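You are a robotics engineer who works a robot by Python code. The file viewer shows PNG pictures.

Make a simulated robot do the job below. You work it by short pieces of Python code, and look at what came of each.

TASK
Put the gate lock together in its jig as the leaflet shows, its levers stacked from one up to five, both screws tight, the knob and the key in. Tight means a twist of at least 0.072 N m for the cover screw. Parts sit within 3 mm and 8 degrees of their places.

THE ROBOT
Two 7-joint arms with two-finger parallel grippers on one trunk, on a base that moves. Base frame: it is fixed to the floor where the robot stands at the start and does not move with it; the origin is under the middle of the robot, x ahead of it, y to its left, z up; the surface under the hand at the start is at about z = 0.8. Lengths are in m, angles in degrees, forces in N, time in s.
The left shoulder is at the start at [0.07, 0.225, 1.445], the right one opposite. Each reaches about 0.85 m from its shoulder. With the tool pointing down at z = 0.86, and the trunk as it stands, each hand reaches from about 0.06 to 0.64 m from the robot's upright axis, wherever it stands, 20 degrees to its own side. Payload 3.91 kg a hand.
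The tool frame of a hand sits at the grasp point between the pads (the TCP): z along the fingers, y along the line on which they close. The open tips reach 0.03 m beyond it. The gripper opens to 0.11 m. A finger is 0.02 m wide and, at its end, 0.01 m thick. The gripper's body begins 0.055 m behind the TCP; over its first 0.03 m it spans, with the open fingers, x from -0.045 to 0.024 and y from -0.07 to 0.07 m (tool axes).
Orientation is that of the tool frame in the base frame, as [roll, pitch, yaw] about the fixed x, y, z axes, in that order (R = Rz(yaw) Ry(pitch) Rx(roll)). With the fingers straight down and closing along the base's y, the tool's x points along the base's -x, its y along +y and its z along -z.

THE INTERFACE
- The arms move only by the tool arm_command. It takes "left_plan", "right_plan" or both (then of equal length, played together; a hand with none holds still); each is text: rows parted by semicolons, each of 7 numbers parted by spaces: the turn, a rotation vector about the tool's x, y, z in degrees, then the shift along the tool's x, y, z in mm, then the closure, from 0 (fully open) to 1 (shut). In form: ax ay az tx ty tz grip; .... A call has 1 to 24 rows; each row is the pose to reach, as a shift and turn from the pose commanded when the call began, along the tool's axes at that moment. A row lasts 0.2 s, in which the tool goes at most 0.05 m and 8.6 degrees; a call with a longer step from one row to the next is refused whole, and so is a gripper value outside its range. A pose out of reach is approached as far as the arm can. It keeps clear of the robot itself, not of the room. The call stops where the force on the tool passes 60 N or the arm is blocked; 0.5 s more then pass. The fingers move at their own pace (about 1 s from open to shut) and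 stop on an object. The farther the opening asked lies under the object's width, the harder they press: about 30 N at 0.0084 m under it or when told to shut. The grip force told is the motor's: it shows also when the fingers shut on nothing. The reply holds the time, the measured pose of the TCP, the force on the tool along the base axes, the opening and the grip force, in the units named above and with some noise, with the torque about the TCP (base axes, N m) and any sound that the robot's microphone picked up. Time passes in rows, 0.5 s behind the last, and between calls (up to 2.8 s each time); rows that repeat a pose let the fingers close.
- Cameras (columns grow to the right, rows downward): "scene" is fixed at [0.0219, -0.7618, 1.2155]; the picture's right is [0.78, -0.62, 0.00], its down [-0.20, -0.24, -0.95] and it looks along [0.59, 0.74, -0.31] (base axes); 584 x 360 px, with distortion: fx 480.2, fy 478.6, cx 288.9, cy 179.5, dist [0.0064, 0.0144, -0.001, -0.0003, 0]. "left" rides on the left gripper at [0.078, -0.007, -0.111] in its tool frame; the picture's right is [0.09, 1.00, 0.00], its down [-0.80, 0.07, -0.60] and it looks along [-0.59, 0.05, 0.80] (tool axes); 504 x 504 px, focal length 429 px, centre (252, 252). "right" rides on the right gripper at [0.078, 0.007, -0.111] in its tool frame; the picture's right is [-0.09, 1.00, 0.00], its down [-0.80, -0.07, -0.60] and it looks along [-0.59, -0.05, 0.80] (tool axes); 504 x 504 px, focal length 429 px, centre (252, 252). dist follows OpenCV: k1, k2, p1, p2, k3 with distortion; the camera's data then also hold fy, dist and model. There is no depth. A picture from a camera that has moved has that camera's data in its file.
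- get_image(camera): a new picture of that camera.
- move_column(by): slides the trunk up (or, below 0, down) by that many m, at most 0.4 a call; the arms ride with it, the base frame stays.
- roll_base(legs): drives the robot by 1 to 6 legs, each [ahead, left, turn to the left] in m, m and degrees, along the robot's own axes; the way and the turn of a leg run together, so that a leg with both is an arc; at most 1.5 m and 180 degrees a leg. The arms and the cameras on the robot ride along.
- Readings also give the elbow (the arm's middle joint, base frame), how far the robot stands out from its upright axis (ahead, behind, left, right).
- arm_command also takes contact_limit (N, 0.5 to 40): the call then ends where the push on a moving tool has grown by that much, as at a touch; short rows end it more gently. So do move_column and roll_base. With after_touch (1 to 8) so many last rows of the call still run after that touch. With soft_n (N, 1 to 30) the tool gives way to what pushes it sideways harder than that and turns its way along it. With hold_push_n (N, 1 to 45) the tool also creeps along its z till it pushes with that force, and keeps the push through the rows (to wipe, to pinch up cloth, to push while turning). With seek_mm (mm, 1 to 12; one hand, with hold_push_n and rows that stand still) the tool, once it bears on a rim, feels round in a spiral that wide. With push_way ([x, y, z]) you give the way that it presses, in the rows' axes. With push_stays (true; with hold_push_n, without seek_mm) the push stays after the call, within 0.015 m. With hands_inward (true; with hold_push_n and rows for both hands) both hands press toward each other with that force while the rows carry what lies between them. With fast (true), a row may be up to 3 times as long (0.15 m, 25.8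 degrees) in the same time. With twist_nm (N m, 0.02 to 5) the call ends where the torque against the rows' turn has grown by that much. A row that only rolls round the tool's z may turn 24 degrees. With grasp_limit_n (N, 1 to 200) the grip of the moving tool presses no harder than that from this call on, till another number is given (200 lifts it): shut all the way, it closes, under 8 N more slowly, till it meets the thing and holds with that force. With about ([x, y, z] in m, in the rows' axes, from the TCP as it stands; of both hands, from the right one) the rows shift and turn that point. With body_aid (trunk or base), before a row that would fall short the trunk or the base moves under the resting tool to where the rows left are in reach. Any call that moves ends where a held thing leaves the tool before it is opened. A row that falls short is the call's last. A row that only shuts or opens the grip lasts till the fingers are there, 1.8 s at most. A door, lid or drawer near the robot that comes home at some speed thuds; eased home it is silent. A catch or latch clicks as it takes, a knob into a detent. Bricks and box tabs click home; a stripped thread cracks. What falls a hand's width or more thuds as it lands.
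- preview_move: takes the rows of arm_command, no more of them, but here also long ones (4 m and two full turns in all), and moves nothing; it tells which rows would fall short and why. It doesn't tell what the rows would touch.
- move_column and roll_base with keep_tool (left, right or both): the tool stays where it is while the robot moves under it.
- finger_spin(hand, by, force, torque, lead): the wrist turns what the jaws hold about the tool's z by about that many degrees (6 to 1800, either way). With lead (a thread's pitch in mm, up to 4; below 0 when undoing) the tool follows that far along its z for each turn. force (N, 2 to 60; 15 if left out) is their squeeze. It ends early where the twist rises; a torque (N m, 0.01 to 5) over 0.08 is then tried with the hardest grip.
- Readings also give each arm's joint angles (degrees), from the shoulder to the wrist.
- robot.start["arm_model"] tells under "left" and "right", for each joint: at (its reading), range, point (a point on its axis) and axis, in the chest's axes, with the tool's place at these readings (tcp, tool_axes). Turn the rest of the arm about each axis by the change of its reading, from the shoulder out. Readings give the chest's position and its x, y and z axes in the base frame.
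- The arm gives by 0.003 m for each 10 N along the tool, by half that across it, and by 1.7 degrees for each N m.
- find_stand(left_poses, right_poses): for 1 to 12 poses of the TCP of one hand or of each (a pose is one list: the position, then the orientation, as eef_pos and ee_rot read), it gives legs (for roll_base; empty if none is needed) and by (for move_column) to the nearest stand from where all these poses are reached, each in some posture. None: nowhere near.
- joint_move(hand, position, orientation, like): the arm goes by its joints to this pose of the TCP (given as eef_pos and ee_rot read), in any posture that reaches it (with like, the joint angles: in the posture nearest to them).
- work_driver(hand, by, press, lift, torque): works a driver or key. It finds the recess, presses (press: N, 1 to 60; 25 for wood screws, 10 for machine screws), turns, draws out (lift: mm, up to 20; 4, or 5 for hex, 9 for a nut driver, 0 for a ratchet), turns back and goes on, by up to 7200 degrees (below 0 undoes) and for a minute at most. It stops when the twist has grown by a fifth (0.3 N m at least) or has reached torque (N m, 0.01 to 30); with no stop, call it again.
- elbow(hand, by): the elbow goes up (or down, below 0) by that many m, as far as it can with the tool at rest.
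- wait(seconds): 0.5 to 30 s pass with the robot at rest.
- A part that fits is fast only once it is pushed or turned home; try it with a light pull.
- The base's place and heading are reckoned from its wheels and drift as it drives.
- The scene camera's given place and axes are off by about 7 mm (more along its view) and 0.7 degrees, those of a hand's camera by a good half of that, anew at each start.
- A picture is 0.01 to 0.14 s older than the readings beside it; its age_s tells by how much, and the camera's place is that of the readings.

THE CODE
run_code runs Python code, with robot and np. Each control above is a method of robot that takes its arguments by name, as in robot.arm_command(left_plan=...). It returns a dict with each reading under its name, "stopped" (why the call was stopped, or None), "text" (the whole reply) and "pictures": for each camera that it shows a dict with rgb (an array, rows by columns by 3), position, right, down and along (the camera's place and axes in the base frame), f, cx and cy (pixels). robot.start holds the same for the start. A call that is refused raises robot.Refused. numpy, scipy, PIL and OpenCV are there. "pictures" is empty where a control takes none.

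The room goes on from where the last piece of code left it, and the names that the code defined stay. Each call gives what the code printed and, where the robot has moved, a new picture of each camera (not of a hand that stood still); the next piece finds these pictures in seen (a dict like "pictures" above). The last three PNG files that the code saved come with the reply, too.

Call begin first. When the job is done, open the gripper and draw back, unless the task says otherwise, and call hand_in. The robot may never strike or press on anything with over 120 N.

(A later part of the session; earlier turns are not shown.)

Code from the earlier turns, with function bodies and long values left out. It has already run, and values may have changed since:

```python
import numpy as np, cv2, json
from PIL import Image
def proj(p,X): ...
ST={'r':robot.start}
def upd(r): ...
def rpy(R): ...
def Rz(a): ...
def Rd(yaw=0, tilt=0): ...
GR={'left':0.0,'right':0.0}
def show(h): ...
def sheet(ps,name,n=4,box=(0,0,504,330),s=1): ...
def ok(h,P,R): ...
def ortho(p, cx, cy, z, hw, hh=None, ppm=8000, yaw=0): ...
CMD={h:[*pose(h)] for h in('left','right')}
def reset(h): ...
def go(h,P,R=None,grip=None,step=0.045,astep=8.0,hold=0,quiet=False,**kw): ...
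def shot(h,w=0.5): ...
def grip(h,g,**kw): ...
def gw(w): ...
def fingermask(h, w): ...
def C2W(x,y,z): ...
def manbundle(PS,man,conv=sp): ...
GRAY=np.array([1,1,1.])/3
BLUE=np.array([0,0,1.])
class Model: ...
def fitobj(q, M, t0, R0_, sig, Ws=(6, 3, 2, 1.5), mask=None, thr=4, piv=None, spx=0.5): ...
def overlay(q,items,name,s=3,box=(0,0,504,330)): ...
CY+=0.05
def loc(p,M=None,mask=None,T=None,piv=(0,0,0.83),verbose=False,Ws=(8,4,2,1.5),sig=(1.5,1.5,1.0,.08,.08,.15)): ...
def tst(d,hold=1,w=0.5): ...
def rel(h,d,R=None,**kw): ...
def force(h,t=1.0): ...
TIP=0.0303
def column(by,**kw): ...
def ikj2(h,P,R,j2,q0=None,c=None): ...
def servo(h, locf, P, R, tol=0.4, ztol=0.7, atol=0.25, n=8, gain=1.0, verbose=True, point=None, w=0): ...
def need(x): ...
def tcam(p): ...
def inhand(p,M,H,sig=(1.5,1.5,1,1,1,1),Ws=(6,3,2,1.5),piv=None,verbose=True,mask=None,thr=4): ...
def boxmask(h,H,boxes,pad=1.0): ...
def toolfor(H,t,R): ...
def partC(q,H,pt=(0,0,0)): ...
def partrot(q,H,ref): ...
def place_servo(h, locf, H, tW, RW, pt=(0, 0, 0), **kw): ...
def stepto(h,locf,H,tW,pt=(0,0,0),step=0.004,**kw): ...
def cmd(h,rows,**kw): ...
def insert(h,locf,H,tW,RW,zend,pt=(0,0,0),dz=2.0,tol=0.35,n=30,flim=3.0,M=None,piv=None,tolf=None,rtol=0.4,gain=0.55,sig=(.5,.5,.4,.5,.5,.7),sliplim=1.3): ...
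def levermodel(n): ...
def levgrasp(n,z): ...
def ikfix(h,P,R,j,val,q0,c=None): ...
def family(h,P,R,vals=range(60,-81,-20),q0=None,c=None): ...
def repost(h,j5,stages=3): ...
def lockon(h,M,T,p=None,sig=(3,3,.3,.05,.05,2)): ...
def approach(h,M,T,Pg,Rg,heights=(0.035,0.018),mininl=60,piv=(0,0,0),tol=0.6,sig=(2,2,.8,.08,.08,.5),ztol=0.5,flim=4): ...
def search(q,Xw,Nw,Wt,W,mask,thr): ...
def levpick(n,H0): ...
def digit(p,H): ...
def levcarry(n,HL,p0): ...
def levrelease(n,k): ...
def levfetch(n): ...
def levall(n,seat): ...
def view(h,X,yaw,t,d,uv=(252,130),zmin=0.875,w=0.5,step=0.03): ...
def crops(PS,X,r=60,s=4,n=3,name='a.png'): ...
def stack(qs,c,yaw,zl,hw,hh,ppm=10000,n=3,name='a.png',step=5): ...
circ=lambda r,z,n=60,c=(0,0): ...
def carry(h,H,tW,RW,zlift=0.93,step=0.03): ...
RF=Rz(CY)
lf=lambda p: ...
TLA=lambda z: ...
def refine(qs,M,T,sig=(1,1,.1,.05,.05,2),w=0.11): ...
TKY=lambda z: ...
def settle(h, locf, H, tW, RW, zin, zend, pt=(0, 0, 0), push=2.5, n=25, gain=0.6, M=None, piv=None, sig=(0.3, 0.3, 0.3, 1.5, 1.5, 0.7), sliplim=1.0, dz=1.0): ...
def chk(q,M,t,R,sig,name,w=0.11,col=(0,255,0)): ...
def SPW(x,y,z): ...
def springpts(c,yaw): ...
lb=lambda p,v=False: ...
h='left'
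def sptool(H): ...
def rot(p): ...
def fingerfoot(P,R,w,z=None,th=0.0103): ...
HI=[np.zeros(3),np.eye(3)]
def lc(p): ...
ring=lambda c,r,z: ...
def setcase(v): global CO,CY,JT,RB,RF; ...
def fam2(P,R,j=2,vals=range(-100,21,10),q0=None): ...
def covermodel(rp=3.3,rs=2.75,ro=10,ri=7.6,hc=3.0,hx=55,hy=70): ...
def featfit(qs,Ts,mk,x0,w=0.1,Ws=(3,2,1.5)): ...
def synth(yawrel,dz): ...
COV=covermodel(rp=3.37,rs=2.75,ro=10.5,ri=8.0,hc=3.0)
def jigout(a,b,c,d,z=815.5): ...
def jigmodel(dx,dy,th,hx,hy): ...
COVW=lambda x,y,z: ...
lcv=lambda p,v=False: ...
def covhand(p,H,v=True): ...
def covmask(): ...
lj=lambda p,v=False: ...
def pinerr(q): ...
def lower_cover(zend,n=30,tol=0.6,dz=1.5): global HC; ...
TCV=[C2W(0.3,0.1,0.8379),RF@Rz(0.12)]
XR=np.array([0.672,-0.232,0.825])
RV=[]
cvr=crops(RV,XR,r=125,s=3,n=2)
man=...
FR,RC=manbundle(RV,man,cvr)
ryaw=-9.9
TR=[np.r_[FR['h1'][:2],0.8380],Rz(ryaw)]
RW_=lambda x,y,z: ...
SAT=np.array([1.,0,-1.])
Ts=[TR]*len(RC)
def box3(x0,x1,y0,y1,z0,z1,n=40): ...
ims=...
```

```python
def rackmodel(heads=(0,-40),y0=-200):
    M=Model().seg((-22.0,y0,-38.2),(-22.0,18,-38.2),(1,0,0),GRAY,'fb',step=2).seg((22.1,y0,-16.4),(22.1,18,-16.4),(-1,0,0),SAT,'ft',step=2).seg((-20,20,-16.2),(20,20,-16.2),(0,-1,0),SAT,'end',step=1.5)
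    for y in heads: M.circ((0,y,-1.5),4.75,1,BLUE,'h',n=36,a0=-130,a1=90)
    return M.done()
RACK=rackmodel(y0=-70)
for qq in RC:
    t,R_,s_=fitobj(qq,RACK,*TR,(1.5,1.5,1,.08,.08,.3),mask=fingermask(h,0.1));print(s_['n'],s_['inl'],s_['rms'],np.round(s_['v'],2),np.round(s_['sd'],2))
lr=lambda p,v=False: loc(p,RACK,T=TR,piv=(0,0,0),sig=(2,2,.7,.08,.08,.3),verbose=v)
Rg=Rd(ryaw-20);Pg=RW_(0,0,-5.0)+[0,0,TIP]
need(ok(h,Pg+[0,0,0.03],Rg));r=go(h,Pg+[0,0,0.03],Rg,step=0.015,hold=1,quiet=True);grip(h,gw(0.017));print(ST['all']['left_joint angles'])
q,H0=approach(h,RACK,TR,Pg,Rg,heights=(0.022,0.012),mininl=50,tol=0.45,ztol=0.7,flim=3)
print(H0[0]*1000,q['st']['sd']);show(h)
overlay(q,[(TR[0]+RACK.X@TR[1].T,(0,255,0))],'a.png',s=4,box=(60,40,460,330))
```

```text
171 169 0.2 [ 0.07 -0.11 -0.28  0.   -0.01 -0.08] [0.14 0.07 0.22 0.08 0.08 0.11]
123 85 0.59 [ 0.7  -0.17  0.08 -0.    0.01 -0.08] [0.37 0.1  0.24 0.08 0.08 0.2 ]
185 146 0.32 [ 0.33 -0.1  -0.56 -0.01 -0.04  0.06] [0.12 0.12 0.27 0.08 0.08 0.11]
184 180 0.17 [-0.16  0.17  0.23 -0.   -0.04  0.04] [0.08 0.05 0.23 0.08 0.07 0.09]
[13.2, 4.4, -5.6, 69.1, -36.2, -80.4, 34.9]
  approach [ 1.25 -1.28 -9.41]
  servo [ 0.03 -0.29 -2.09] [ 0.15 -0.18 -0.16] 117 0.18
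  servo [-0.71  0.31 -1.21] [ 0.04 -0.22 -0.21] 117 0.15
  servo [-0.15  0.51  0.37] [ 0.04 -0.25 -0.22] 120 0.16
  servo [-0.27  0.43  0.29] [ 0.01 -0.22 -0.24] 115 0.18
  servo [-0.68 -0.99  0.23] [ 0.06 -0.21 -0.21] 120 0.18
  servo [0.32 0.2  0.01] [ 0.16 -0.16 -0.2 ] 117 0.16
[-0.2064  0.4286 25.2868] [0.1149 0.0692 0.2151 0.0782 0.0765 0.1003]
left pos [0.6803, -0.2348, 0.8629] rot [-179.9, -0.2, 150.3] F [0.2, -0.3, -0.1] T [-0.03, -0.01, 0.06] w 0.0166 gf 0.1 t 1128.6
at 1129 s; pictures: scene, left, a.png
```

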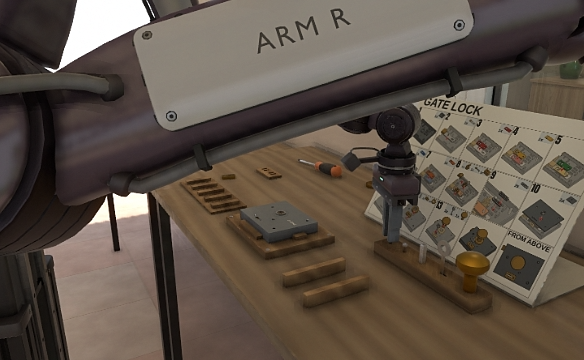

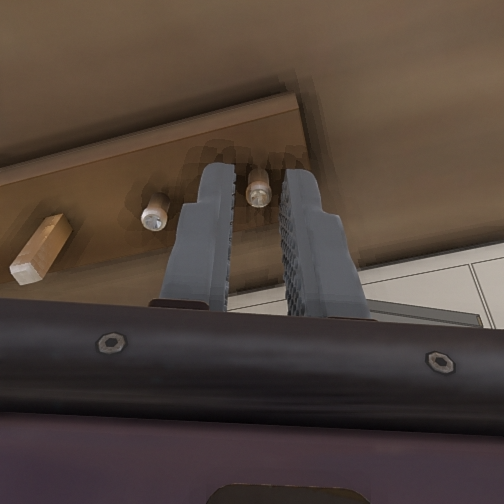

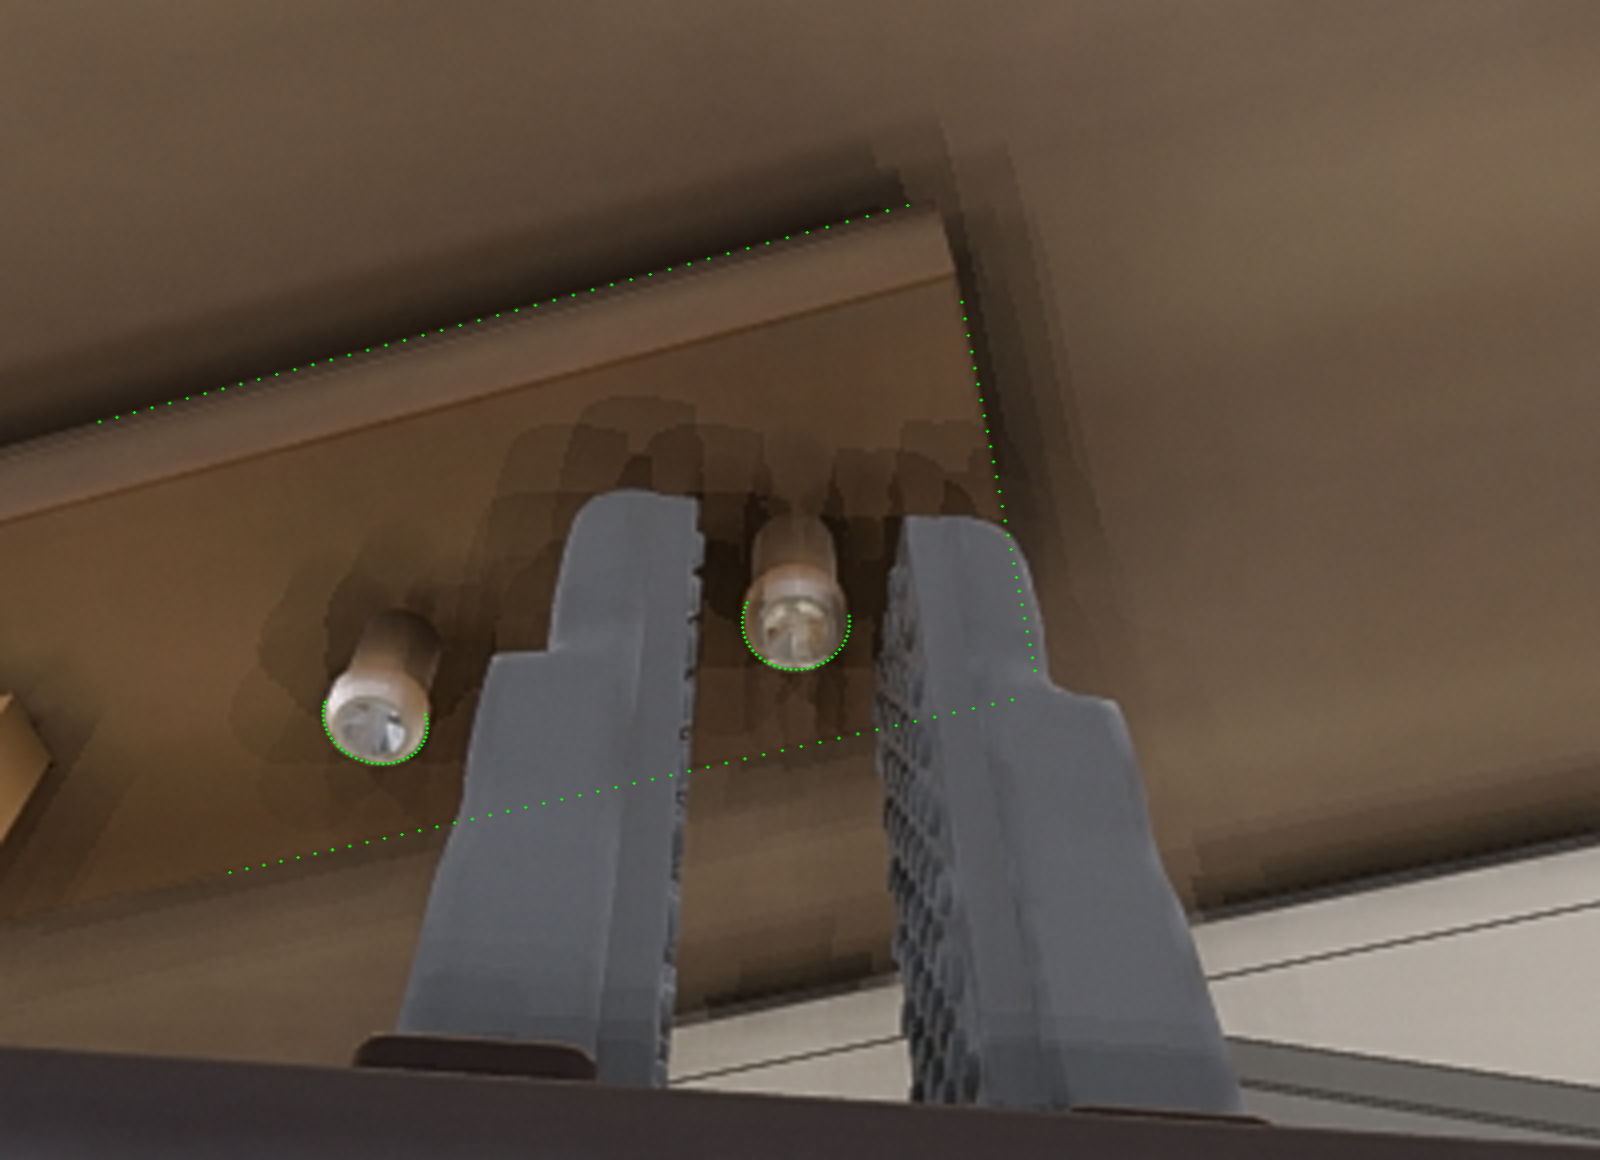

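```python
r=grip(h,1.0,grasp_limit_n=15);show(h)
pg=shot(h,0.5);q=lr(pg,True);HW=[q['R'].T@(TR[0]-q['P']),np.diag([-1,1,-1.])];print(HW[0]*1000);show(h)
ps=[pg]
for dz in(3,5,8):
    r=rel(h,(0,0,dz),step=0.001,hold=3,contact_limit=5);print(ST['all'].get(h+'_mean force'));need(not r['stopped']);ps.append(shot(h,0))
r=rel(h,(0,0,25),step=0.005,hold=2);ps.append(shot(h,0.5));show(h)
def scrpts(H,L=10): return H[0]+np.concatenate([circ(4.75,-1.5,30),circ(4.75,-3.7,30),circ(2.5,-3.7-L,24)])@H[1].T
Image.fromarray(np.hstack([overlay(tcam(pp),[(scrpts(HW),(0,255,0))] if i in(0,4) else [],None,s=8,box=(235,150,284,220)) for i,pp in enumerate(ps)])).save('a.png')
```

```text
left pos [0.6801, -0.2347, 0.863] rot [-179.9, -0.1, 150.3] F [0.7, 0.5, 0.4] T [0.03, -0.02, 0.01] w 0.0081 gf 21.3 t 1129.8
loc 117 113 0.14 [ 1.41 -0.22 -0.28  0.01 -0.   -0.06] [0.11 0.07 0.21 0.08 0.08 0.1 ]
[-0.3476  0.427  25.3237]
left pos [0.6801, -0.2347, 0.863] rot [-179.9, 0.0, 150.3] F [0.8, 0.0, -0.5] T [0.02, -0.03, 0.0] w 0.0081 gf 21.6 t 1130.3
[0.77, 1.85, -0.55]
[-0.42, 2.39, -1.28]
[-0.43, 0.16, -0.11]
left pos [0.6791, -0.2363, 0.9033] rot [-179.8, 0.1, 150.3] F [0.0, 0.5, -0.1] T [-0.02, 0.0, 0.01] w 0.0081 gf 21.8 t 1138.7
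at 1139 s; pictures: scene, left, a.png
```

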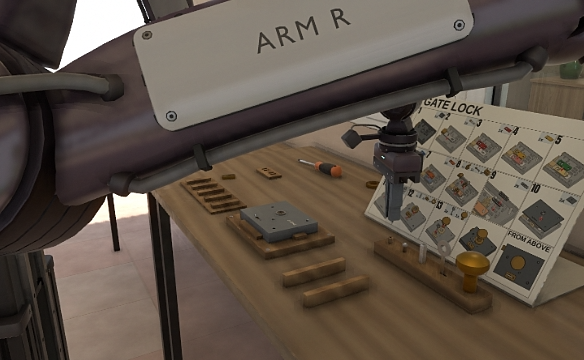

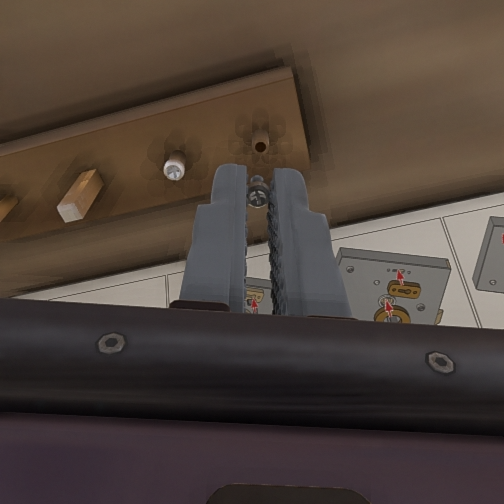

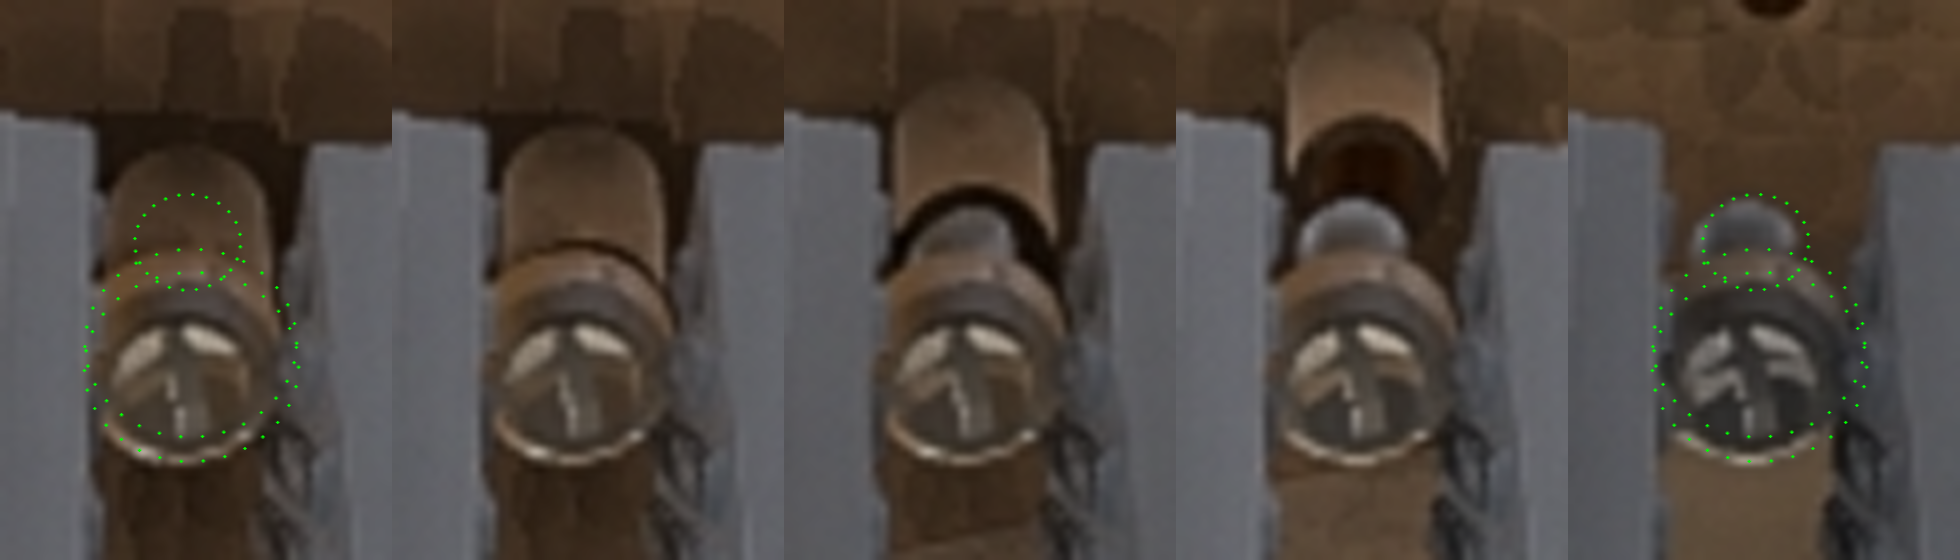

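```python
HW=[np.array([-0.45,0.0,25.3])/1000,np.diag([-1,1,-1.])]
COV2=COV.sub(lambda t:t not in('L','P'))
CV2W=lambda x,y,z: TCV[0]+TCV[1]@np.array([x,y,z])/1000
def scrmask(): return boxmask(h,HW,[(-5,5,-5,5,-4,0),(-2.5,2.5,-2.5,2.5,-14,-4)],pad=0.5)
lk=lambda p,v=False: loc(p,COV2,T=TCV,piv=(0,0,0),mask=scrmask(),sig=(2,2,.8,.08,.08,.3),verbose=v,Ws=(6,3,2,1.5))
ptT=(0,0,-13.7)
Rs=Rd(CY-20);RWw=Rs@HW[1];tA=CV2W(12,48,0)
carry(h,HW,tA+[0,0,0.0137+0.02],RWw,zlift=0.91,step=0.02)
q=lk(shot(h,0.5),True)
r=stepto(h,lk,HW,tA+[0,0,0.008],pt=ptT,step=0.004,contact_limit=2)
q,okk=place_servo(h,lk,HW,tA+[0,0,0.0045],RWw,pt=ptT,tol=0.45,ztol=1.2,atol=0.35,gain=0.65,n=7)
def tipC(q,H=None,pt=None): 
    H=HW if H is None else H;pt=ptT if pt is None else pt
    return TCV[1].T@(q['P']+q['R']@(H[0]+H[1]@np.array(pt)/1000)-TCV[0])*1000
print(tipC(q),q['st']['inl'],q['st']['sd'])
a=overlay(q,[(TCV[0]+COV2.X@TCV[1].T,(0,255,0))],None,s=2.5 if 0 else 2)
b=overlay(q,[(tA+circ(2.75,0,30),(0,255,0)),(q['P']+scrpts(HW)@q['R'].T,(255,0,0))],None,s=10,box=(230,150,290,216))
Image.fromarray(np.hstack([a,b])).save('a.png')
```

```text
[-13.4, 2.5, 35.2, 94.1, -62.2, -79.1, 21.7]
loc 236 225 0.15 [ 0.19 -0.72 -0.54  0.01  0.02  0.01] [0.05 0.05 0.12 0.07 0.07 0.07]
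  servo [ 0.3   0.38 -5.03] [-0.09 -0.41  0.06] 194 0.16
  servo [ 0.34 -0.39 -1.29] [-0.16  0.27  0.06] 179 0.17
  servo [ 0.42 -0.62 -0.47] [ 0.23 -0.09  0.13] 176 0.17
  servo [-0.14 -0.26 -0.82] [ 0.19 -0.12  0.07] 181 0.17
[12.0883 48.2778  5.3193] 181 [0.051  0.0482 0.117  0.0681 0.0735 0.0837]
at 1146 s; pictures: scene, left, a.png
```

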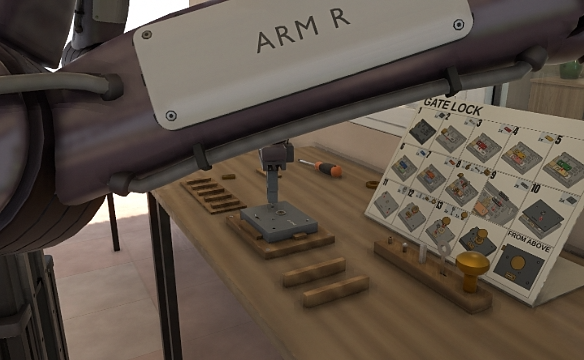

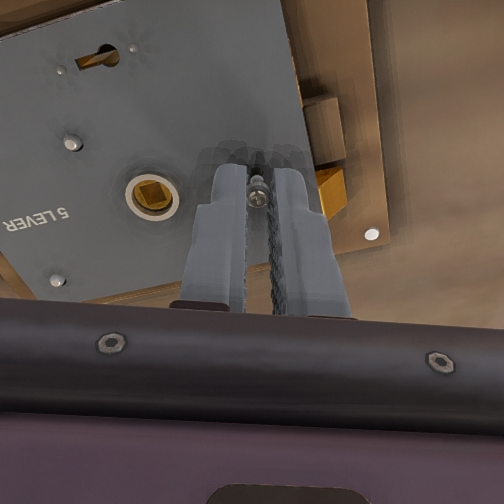

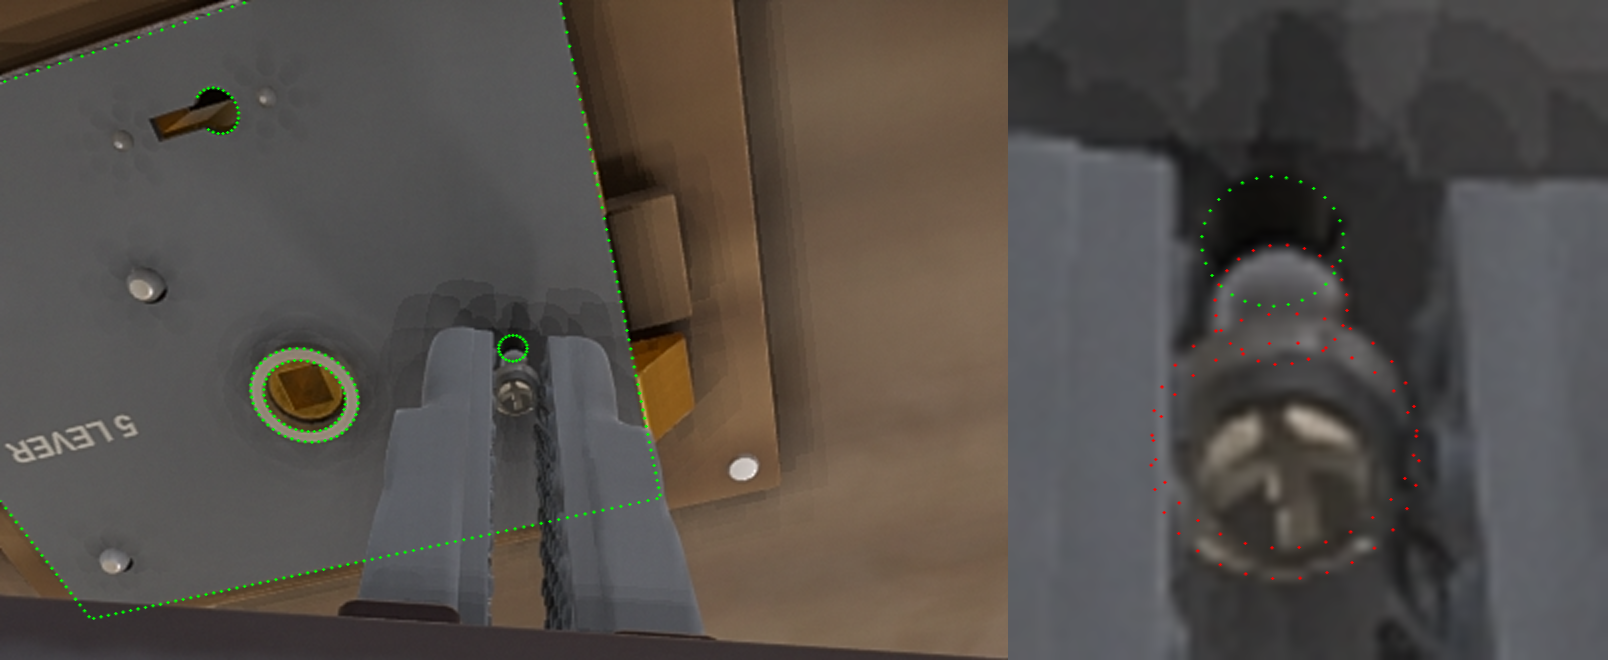

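```python
zc=TCV[0][2]
q,why=insert(h,lk,HW,tA,RWw,zc+0.0012,pt=ptT,dz=1.2,tol=0.5,flim=2.0,rtol=0.4);print(why,tipC(q))
q,why=settle(h,lk,HW,tA,RWw,zc-0.0015,zc-0.007,pt=ptT,push=1.8,n=18,gain=0.6,dz=0.8);print(why,tipC(q));show(h)
b=overlay(q,[(tA+circ(2.75,0,30),(0,255,0)),(q['P']+scrpts(HW)@q['R'].T,(255,0,0))],'a.png',s=12,box=(220,150,300,216))
```

```text
z 0.8432 e [-0.09 -0.28] rv [ 0.19 -0.12  0.07] F [-0.1 -0.3 -0.8] slip [0. 0. 0.]
  z 0.8418 e [-0.37 -0.18] rv [ 0.19 -0.12  0.07] F [ 0.2 -0.1 -0.4] slip [0. 0. 0.]
  z 0.8403 e [-0.96  0.33] rv [ 0.17 -0.1   0.06] F [-0.   0.1 -0.3] slip [0. 0. 0.]
  z 0.8405 e [ 0.05 -0.35] rv [ 0.21 -0.11  0.05] F [0.4 0.3 0.2] slip [0. 0. 0.]
  z 0.8389 e [0.61 0.19] rv [ 0.21 -0.06  0.08] F [ 0.3 -0.2 -0. ] slip [0. 0. 0.]
end [11.3852 47.809   0.9851]
  z 0.8389 e [0.62 0.19] F [ 0.3 -0.2 -0. ] slip [0. 0. 0.]
  z 0.8386 e [1.08 0.45] F [ 0.1 -0.2  0.1] slip [0. 0. 0.]
  z 0.8381 e [ 0.69 -0.6 ] F [-0.1 -0.1  0.1] slip [0. 0. 0.]
  z 0.8368 e [0.39 0.22] F [-0.2  0.2 -0.1] slip [0. 0. 0.]
  z 0.8369 e [0.4  0.23] F [-0.   0.3 -0.1] slip [0. 0. 0.]
  z 0.8358 e [-0.09 -0.93] F [-0.   0.1  0.1] slip [0. 0. 0.]
  z 0.8351 e [-0.42  0.27] F [-0.  -0.1  0.1] slip [0. 0. 0.]
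  z 0.8342 e [-0.37  0.07] F [-0.1 -0.1 -0.2] slip [0. 0. 0.]
  z 0.8335 e [-0.22 -0.23] F [-0.1  0.4 -0.1] slip [0. 0. 0.]
  z 0.8316 e [0.08 0.17] F [-0.3 -0.4 -0.1] slip [0. 0. 0.]
  z 0.8314 e [-0.04  0.23] F [-0.7 -0.7 -0.2] slip [0. 0. 0.]
  z 0.8314 e [-0.06  0.22] F [-0.1 -1.   2.5] slip [0. 0. 0.]
seated [12.0562 47.7791 -6.4581]
left pos [0.5939, 0.0227, 0.8697] rot [-179.8, 0.0, 149.8] F [-0.8, 0.0, 1.9] T [0.03, 0.02, 0.0] w 0.0081 gf 21.4 t 1162.2
at 1162 s; pictures: scene, left, a.png
```

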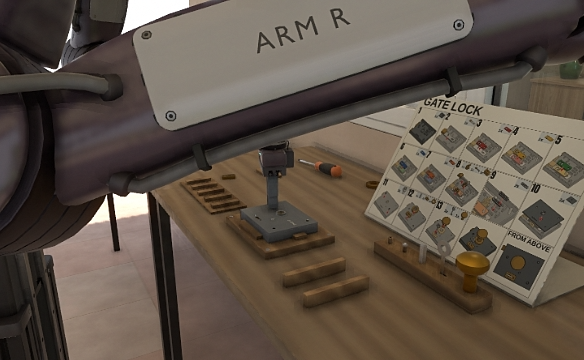

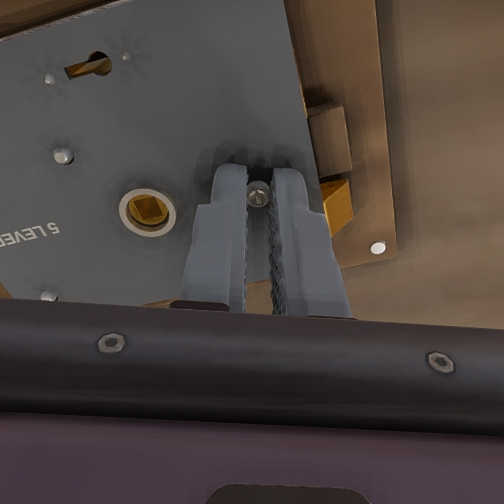

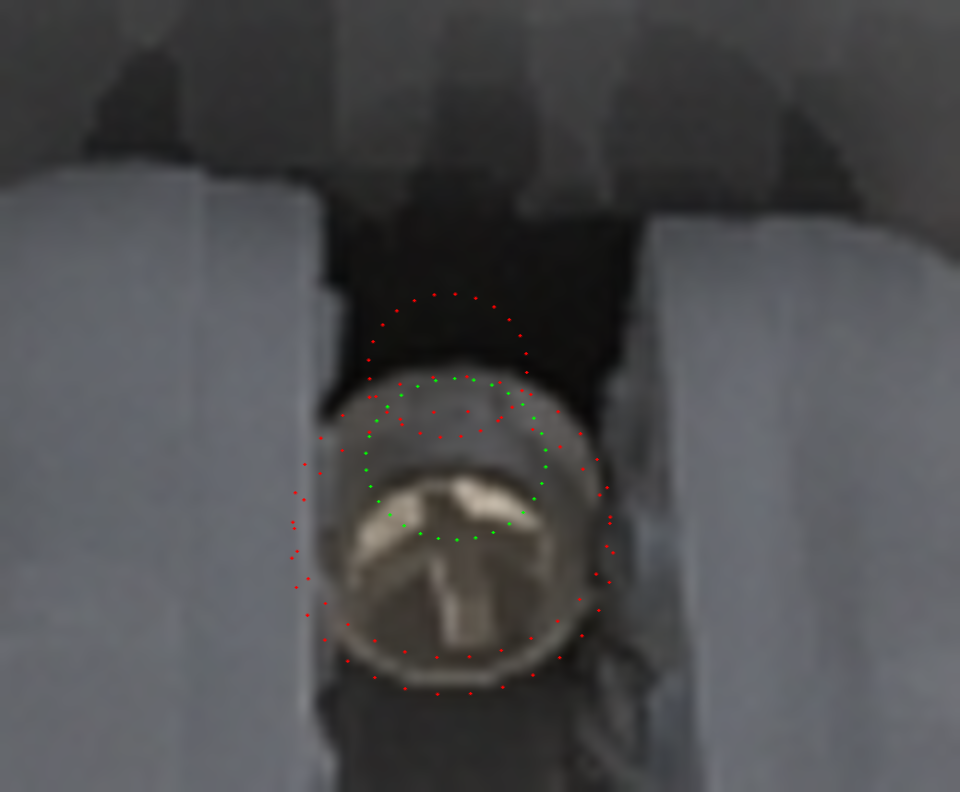

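```python
def spin(by,**kw):
    r=robot.finger_spin(hand=h,by=by,**kw);ST['all'].pop(h+'_mean force',None);upd(r)
    for l in r['text'].split('\n'):
        k=l.split(':')[0]
        if not(k.startswith(('left_','right_','clock','trunk travel','robot x','stands out','chest ','stops so far')) or 'joints allow' in k): print('  >>',l[:400])
    upd(robot.wait(seconds=0.5));reset(h);GR[h]=gw(ST['all'][h+'_grip_width']);show(h);print(ST['all'][h+'_joint angles']);return r
r=spin(360,force=15,lead=0.8)
p=shot(h,0);q=lk(p,True);print('tips',tipC(q,HI,(0,0,30.3)),rpy(q['R']))
def headview(q,c,zs,name='a.png',s=12):
    u,v=np.round(proj(q,c+[0,0,0.004])).astype(int)
    return overlay(q,[(c+circ(4.75,z+2.2,40),col) for z,col in zip(zs,((0,255,0),(255,0,0),(0,255,255)))],name,s=s,box=(u-40,v-30,u+40,v+30))
headview(q,tA,(3.5,0));
```

```text
>> fingers rolled: 360.0
  >> strokes: 3
left pos [0.5928, 0.021, 0.8706] rot [-179.7, 0.1, -30.4] F [-1.0, -0.2, -0.4] T [0.02, 0.01, 0.01] w 0.0151 gf 0.0 t 1179.6
[-0.5, 61.1, -37.3, 90.5, -52.4, -29.5, -95.8]
loc 174 171 0.11 [ 1.02 -0.35  0.39  0.01 -0.02 -0.03] [0.06 0.05 0.11 0.08 0.07 0.07]
tips [11.8805 47.0789  1.2173] [-179.6533    0.1296  -30.3137]
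at 1180 s; pictures: scene, left, a.png
```

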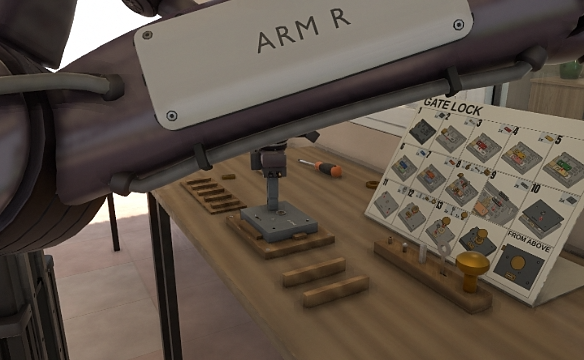

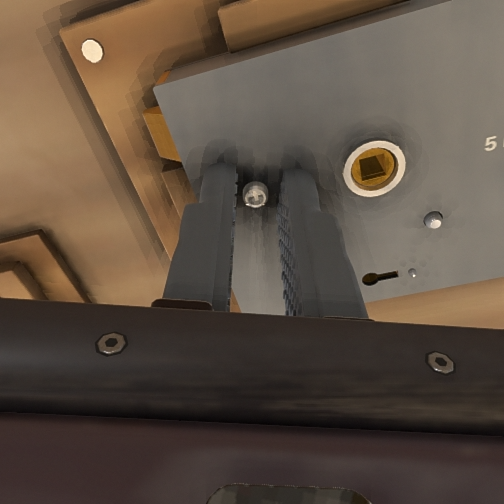

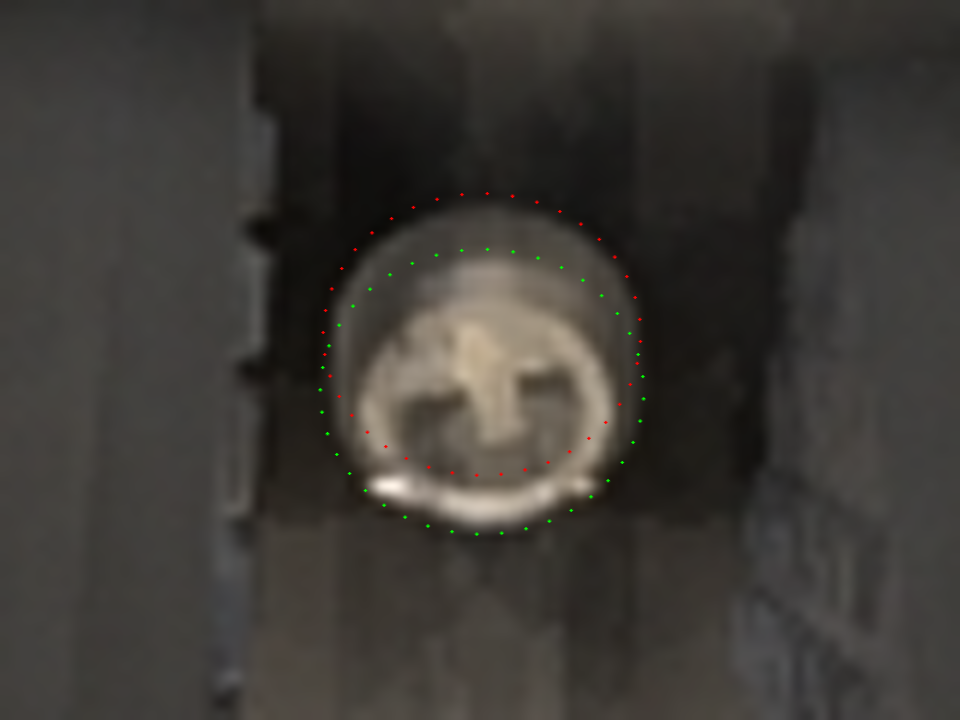

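```python
def lk2(p,v=False): return loc(p,COV2,T=TCV,piv=(0,0,0),mask=boxmask(h,[np.array([0,0,0.03]),np.eye(3)],[(-7,7,-7,7,-8,0)]),sig=(2,2,.8,.08,.08,.3),verbose=v,Ws=(6,3,2,1.5))
def centre(c,ztip,tol=0.4,ztol=0.35,n=10):
    yaw=rpy(CMD[h][1])[2]-180
    return servo(h,lk2,c+[0,0,ztip/1000],Rd(yaw),tol=tol,ztol=ztol,atol=0.45,gain=0.6,n=n,point=(0,0,TIP))
q,okk=centre(tA,1.3,ztol=0.45);print(okk)
need(tipC(q,HI,(0,0,30.3))[2]>0.7)
r=spin(720,force=15,lead=0.1)
p=shot(h,0);q=lk2(p,True);print('tips',tipC(q,HI,(0,0,30.3)),rpy(q['R']))
def headview(q,c,zs,name='a.png',s=12):
    u,v=np.round(proj(q,c+[0,0,0.003])).astype(int)
    return overlay(q,[(c+circ(4.75,z,40),col) for z,col in zip(zs,((0,255,0),(255,0,0),(0,255,255)))],name,s=s,box=(u-40,v-30,u+40,v+30))
headview(q,tA,(0,1.15));
```

```text
servo [0.28 0.89 0.08] [-0.36  0.06 -0.09] 171 0.11
  servo [-0.03  0.44 -0.08] [ 0.32  0.08 -0.09] 174 0.14
  servo [-0.11  0.13 -0.06] [-0.01 -0.44  0.39] 176 0.09
True
  >> fingers rolled: 720.0
  >> strokes: 5
left pos [0.594, 0.0228, 0.8691] rot [-179.5, 0.2, -31.9] F [0.4, -0.2, 0.0] T [-0.05, 0.04, 0.0] w 0.0151 gf 0.0 t 1225.5
[10.9, 65.4, -54.0, 91.1, -48.4, -25.3, -91.7]
loc 179 179 0.11 [ 0.69  0.36 -0.16 -0.    0.    0.03] [0.06 0.04 0.11 0.07 0.07 0.07]
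tips [12.023  47.8544  0.6804] [-179.5435    0.2509  -31.9351]
at 1226 s; pictures: scene, a.png
```

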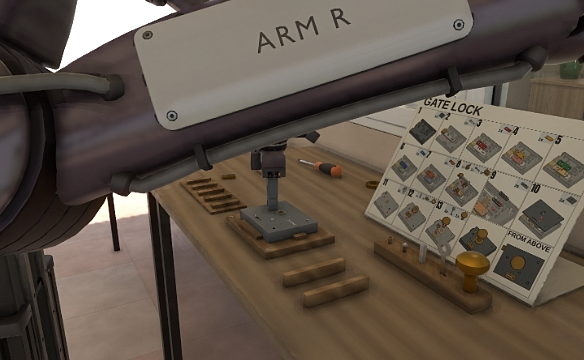

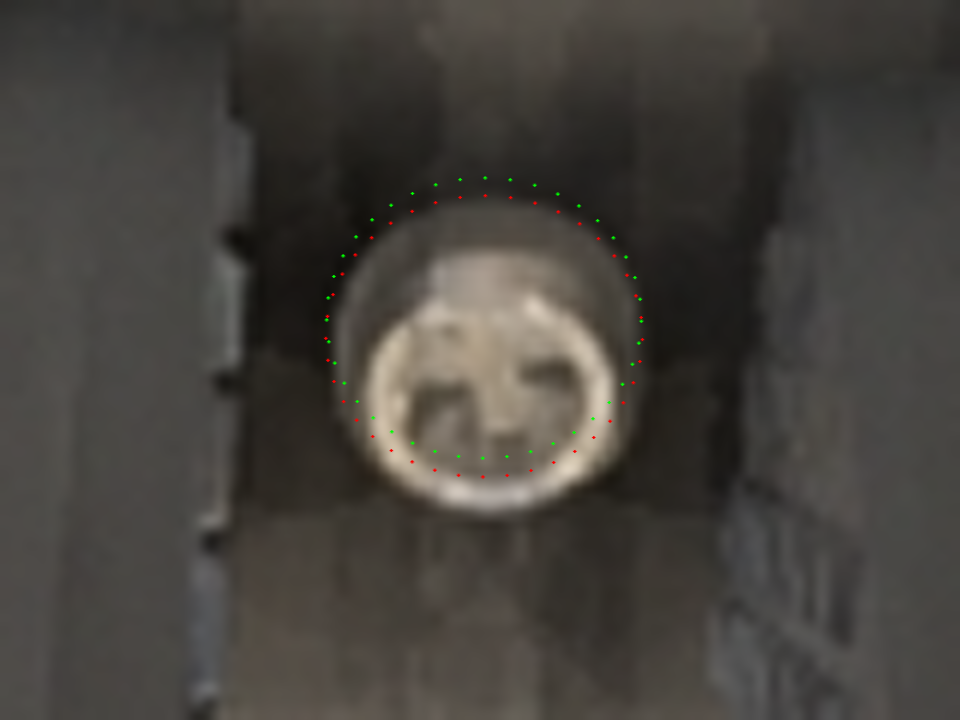

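```python
r=spin(900,force=15,lead=0.05)
print(r['text'])
p=shot(h,0);q=lk2(p,True);print('tips',tipC(q,HI,(0,0,30.3)),rpy(q['R']))
headview(q,tA,(0,1.15));
```

```text
>> fingers rolled: 495.0
  >> strokes: 5
  >> stopped: it turns too hard, or the strokes slip, at about 0.08 N m
left pos [0.5938, 0.0214, 0.8698] rot [-179.4, 0.4, -22.5] F [0.5, -0.3, 1.0] T [0.0, -0.02, -0.03] w 0.0156 gf 0.0 t 1268.9
[12.8, 65.7, -56.4, 91.1, -48.5, -24.9, -81.3]
clock: 1268.4
left_eef_pos: [0.5939, 0.0214, 0.8698]
left_ee_rot: [-179.4, 0.4, -22.4]
left_wrist_force: [0.3, 1.0, 0.8]
left_mean force: [-0.07, -0.05, -0.11]
left_torque: [-0.01, -0.02, -0.01]
left_grip_width: 0.0156
left_grip_force: 0.1
left_joint angles: [12.8, 65.7, -56.4, 91.1, -48.5, -24.9, -81.3]
left_elbow: [0.4595, 0.2081, 1.3093]
right_eef_pos: [0.3776, -0.8048, 1.1236]
right_ee_rot: [-154.0, 29.3, 154.3]
right_wrist_force: [0.1, 0.4, -0.9]
right_mean force: [0.08, 0.14, -0.07]
right_torque: [-0.01, -0.02, 0.03]
right_grip_width: 0.1098
right_grip_force: 0.1
right_joint angles: [-12.1, 19.9, 18.7, 117.9, -2.4, -79.8, 1.8]
right_elbow: [0.047, -0.5115, 1.1655]
trunk travel left (down, up): [-0.937, 0.003]
robot x, y, heading: [0.154, -0.1977, -24.4]
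stands out: [0.491, 0.265, 0.563, 0.535]
chest position: [0.1558, -0.1973, 1.4426]
chest axes: [[0.9107, -0.4131, -0.0012], [0.4131, 0.9107, -0.0002], [0.0011, -0.0003, 1.0]]
stops so far: 4
fingers rolled: 495.0
strokes: 5
stopped: it turns too hard, or the strokes slip, at about 0.08 N m
loc 173 171 0.12 [ 0.31  0.55  0.21 -0.    0.    0.03] [0.06 0.05 0.11 0.08 0.07 0.07]
tips [12.4233 47.5146  1.5094] [-179.3129    0.414   -22.4971]
at 1269 s; pictures: scene, left, a.png
```

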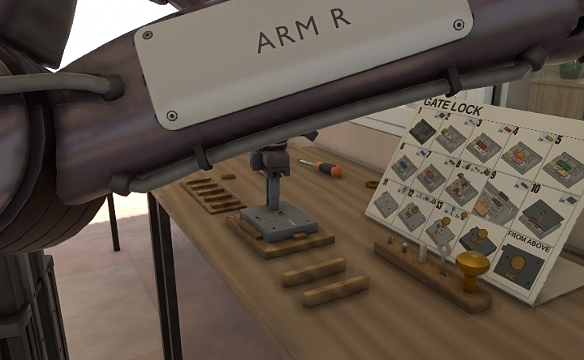

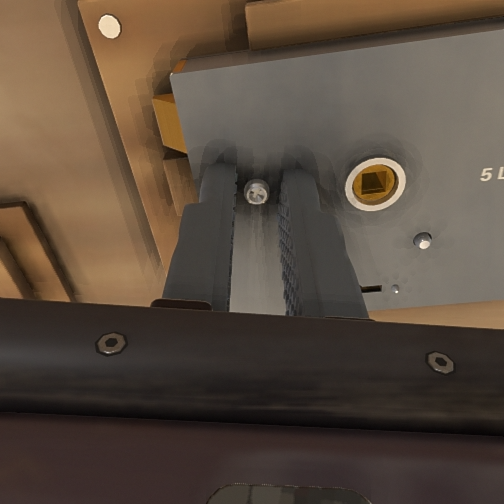

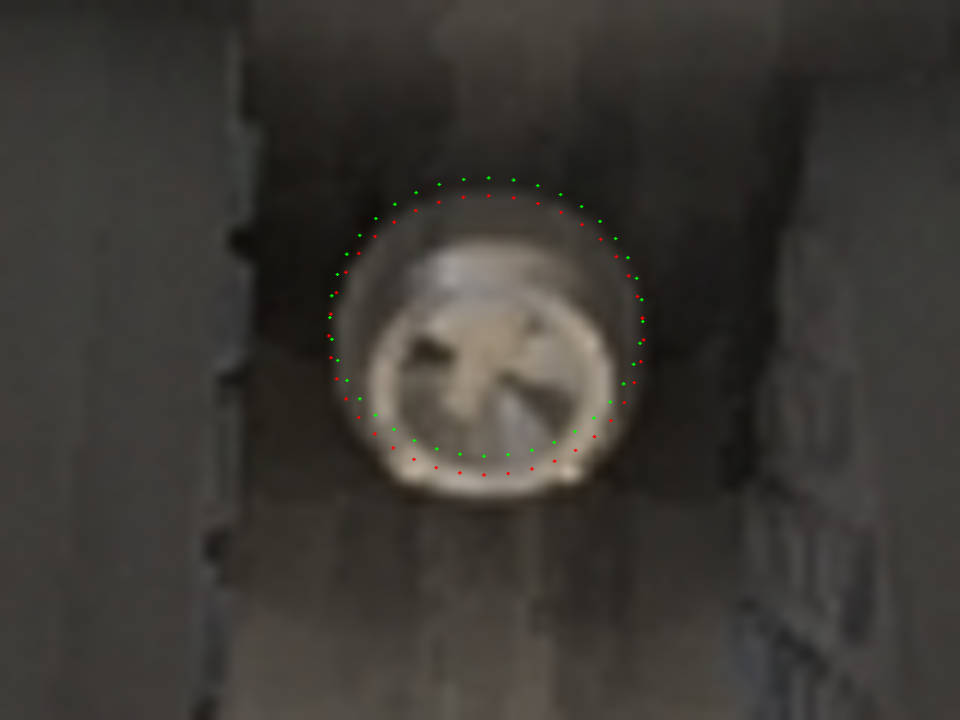

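```python
def tq(n=6):
    T_=[];F_=[]
    for i in range(n):
        r=upd(robot.wait(seconds=0.5));T_.append(r[h+'_torque']);F_.append(r[h+'_wrist_force'])
    return np.mean(T_,0),np.mean(F_,0)
def tighten(c,target=0.115,stepdeg=3,nmax=14):
    T0,F0_=tq(12);print('open',np.round(T0,3),np.round(F0_,1))
    r=grip(h,1.0,grasp_limit_n=200);show(h);ps=[shot(h,0)];tot=0
    for i in range(nmax):
        T_,F_=tq(6)
        if T_[2]-T0[2]>target-0.02: T2,F2=tq(10);T_=(T_*6+T2*10)/16
        print(tot,np.round(T_,3),np.round(F_,1),ST['all'][h+'_ee_rot'],ST['all'][h+'_grip_width'])
        if T_[2]-T0[2]>target: break
        r=cmd(h,[[0,0,stepdeg/2,0,0,0,1.0],[0,0,stepdeg,0,0,0,1.0]]);tot+=stepdeg;ps.append(shot(h,0))
        if r['stopped']: break
    return ps
q,okk=centre(tA,0.7,ztol=0.35);print(okk)
need(tipC(q,HI,(0,0,30.3))[2]>0.3)
ps=tighten(tA,nmax=9)
sheet([pp['rgb'] for pp in ps],'a.png',n=5,box=(236,172,280,216),s=8)
```

```text
servo [-0.33  0.55 -0.8 ] [-0.79 -0.12  0.  ] 171 0.12
  servo [ 0.62  0.11 -0.99] [ 0.09  0.18 -0.01] 177 0.13
  servo [-1.01 -0.37 -0.02] [ 0.13  0.19 -0.01] 175 0.13
  servo [ 0.21 -0.27  0.52] [ 0.15  0.12 -0.03] 175 0.12
  servo [0.33 0.36 0.33] [ 0.17  0.14 -0.05] 174 0.14
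  servo [ 0.25 -0.02  0.29] [ 0.16  0.13 -0.05] 173 0.12
True
open [-0.004  0.003  0.007] [-0.1  0.2  0. ]
left pos [0.5937, 0.0229, 0.8679] rot [179.9, -0.1, -22.4] F [-1.2, 0.1, 1.4] T [-0.05, -0.01, 0.02] w 0.0073 gf 29.8 t 1279.5
0 [-0.038  0.008  0.015] [-0.4 -1.3  0.7] [179.9, -0.2, -22.4] 0.0074
3 [-0.03   0.015  0.015] [-0.8 -1.   0. ] [-179.9, 0.0, -25.5] 0.0073
6 [ 0.035 -0.04   0.028] [ 1.3  1.3 -4. ] [-179.8, -0.1, -28.3] 0.0073
9 [ 0.033 -0.022  0.027] [ 1.5  0.9 -0.8] [-179.8, 0.0, -31.4] 0.0073
12 [ 0.018 -0.032  0.017] [ 1.5  0.5 -0.6] [-179.9, -0.4, -34.4] 0.0073
15 [0.063 0.022 0.007] [-0.7  2.3 -0.4] [-179.8, -0.1, -37.4] 0.0074
18 [ 0.04  -0.045  0.008] [ 1.2  1.  -0.2] [-179.6, 0.1, -40.4] 0.0074
21 [-0.037 -0.012 -0.003] [-0.3 -1.5 -0.1] [-180.0, -0.1, -43.5] 0.0074
24 [-0.     0.075  0.002] [-2.7 -0.   0.3] [-179.8, 0.1, -46.1] 0.0078
at 1314 s; pictures: scene, left, a.png
```

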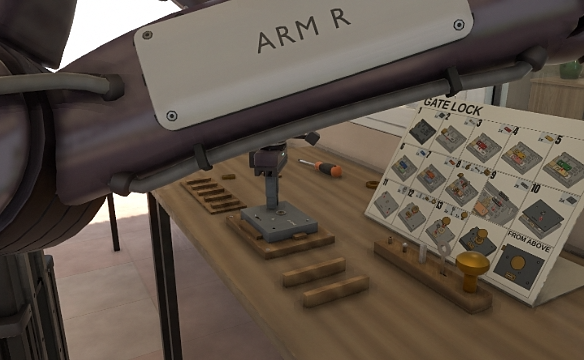

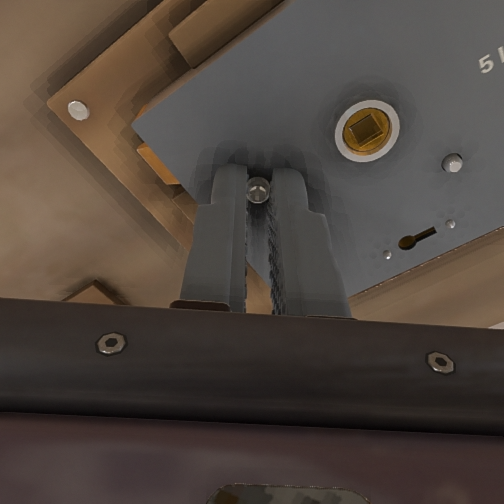

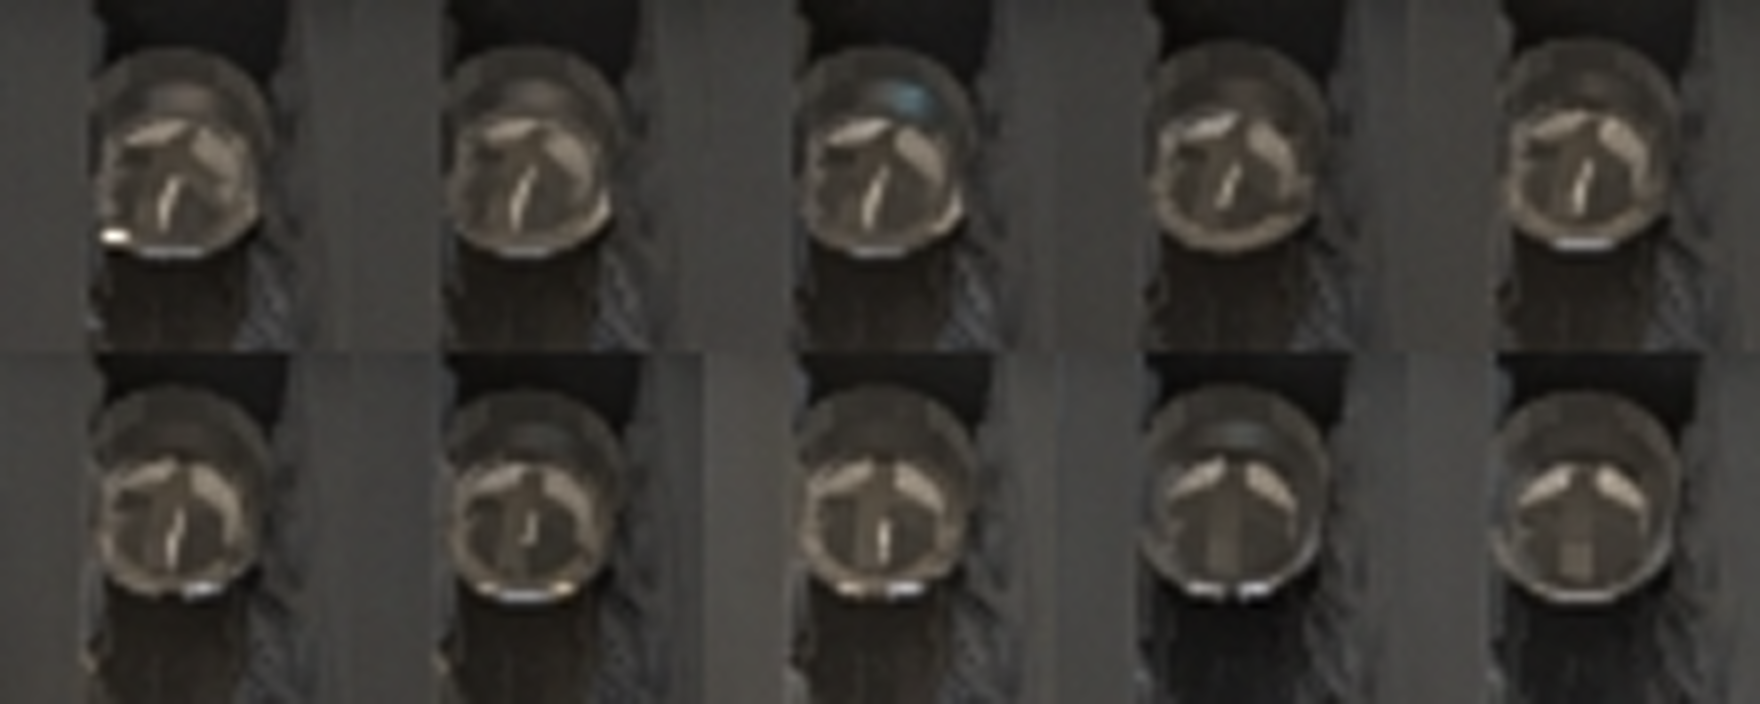

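```python
r=grip(h,gw(0.016));q,okk=centre(tA,0.7,ztol=0.35);print(okk)
need(tipC(q,HI,(0,0,30.3))[2]>0.3)
def topview(q,c,z=3.7,hw=0.007,ppm=30000): return ortho(q,c[0],c[1],c[2]+z/1000,hw,hw,ppm,CY)[0]
qa_=lk2(shot(h,0.5))
r=spin(360,force=40,torque=0.12,lead=0.01)
p=shot(h,0);q=lk2(p,True);print('tips',tipC(q,HI,(0,0,30.3)),rpy(q['R']))
Image.fromarray(np.hstack([topview(qa_,tA),topview(q,tA)])).save('a.png')
headview(q,tA,(0,1.15),'b.png');
```

```text
servo [ 0.56  0.05 -0.  ] [ 0.21  0.01 -0.29] 187 0.15
  servo [ 0.66  0.02 -0.  ] [ 0.2   0.01 -0.3 ] 187 0.14
  servo [-0.32  0.14 -0.07] [ 0.23 -0.01 -0.31] 189 0.13
True
  >> fingers rolled: 360.0
  >> strokes: 3
left pos [0.5935, 0.0207, 0.8682] rot [-180.0, -0.2, -49.2] F [-0.4, 0.2, -0.2] T [-0.02, 0.0, 0.03] w 0.0143 gf 0.0 t 1346.6
[16.2, 67.2, -61.7, 91.6, -45.9, -22.9, -107.0]
loc 190 188 0.17 [ 1.2  -0.73 -0.93  0.01 -0.04 -0.22] [0.06 0.04 0.12 0.07 0.07 0.07]
tips [11.744  47.631   1.1335] [-179.9319   -0.2725  -48.8988]
at 1347 s; pictures: scene, left, a.png, b.png
```

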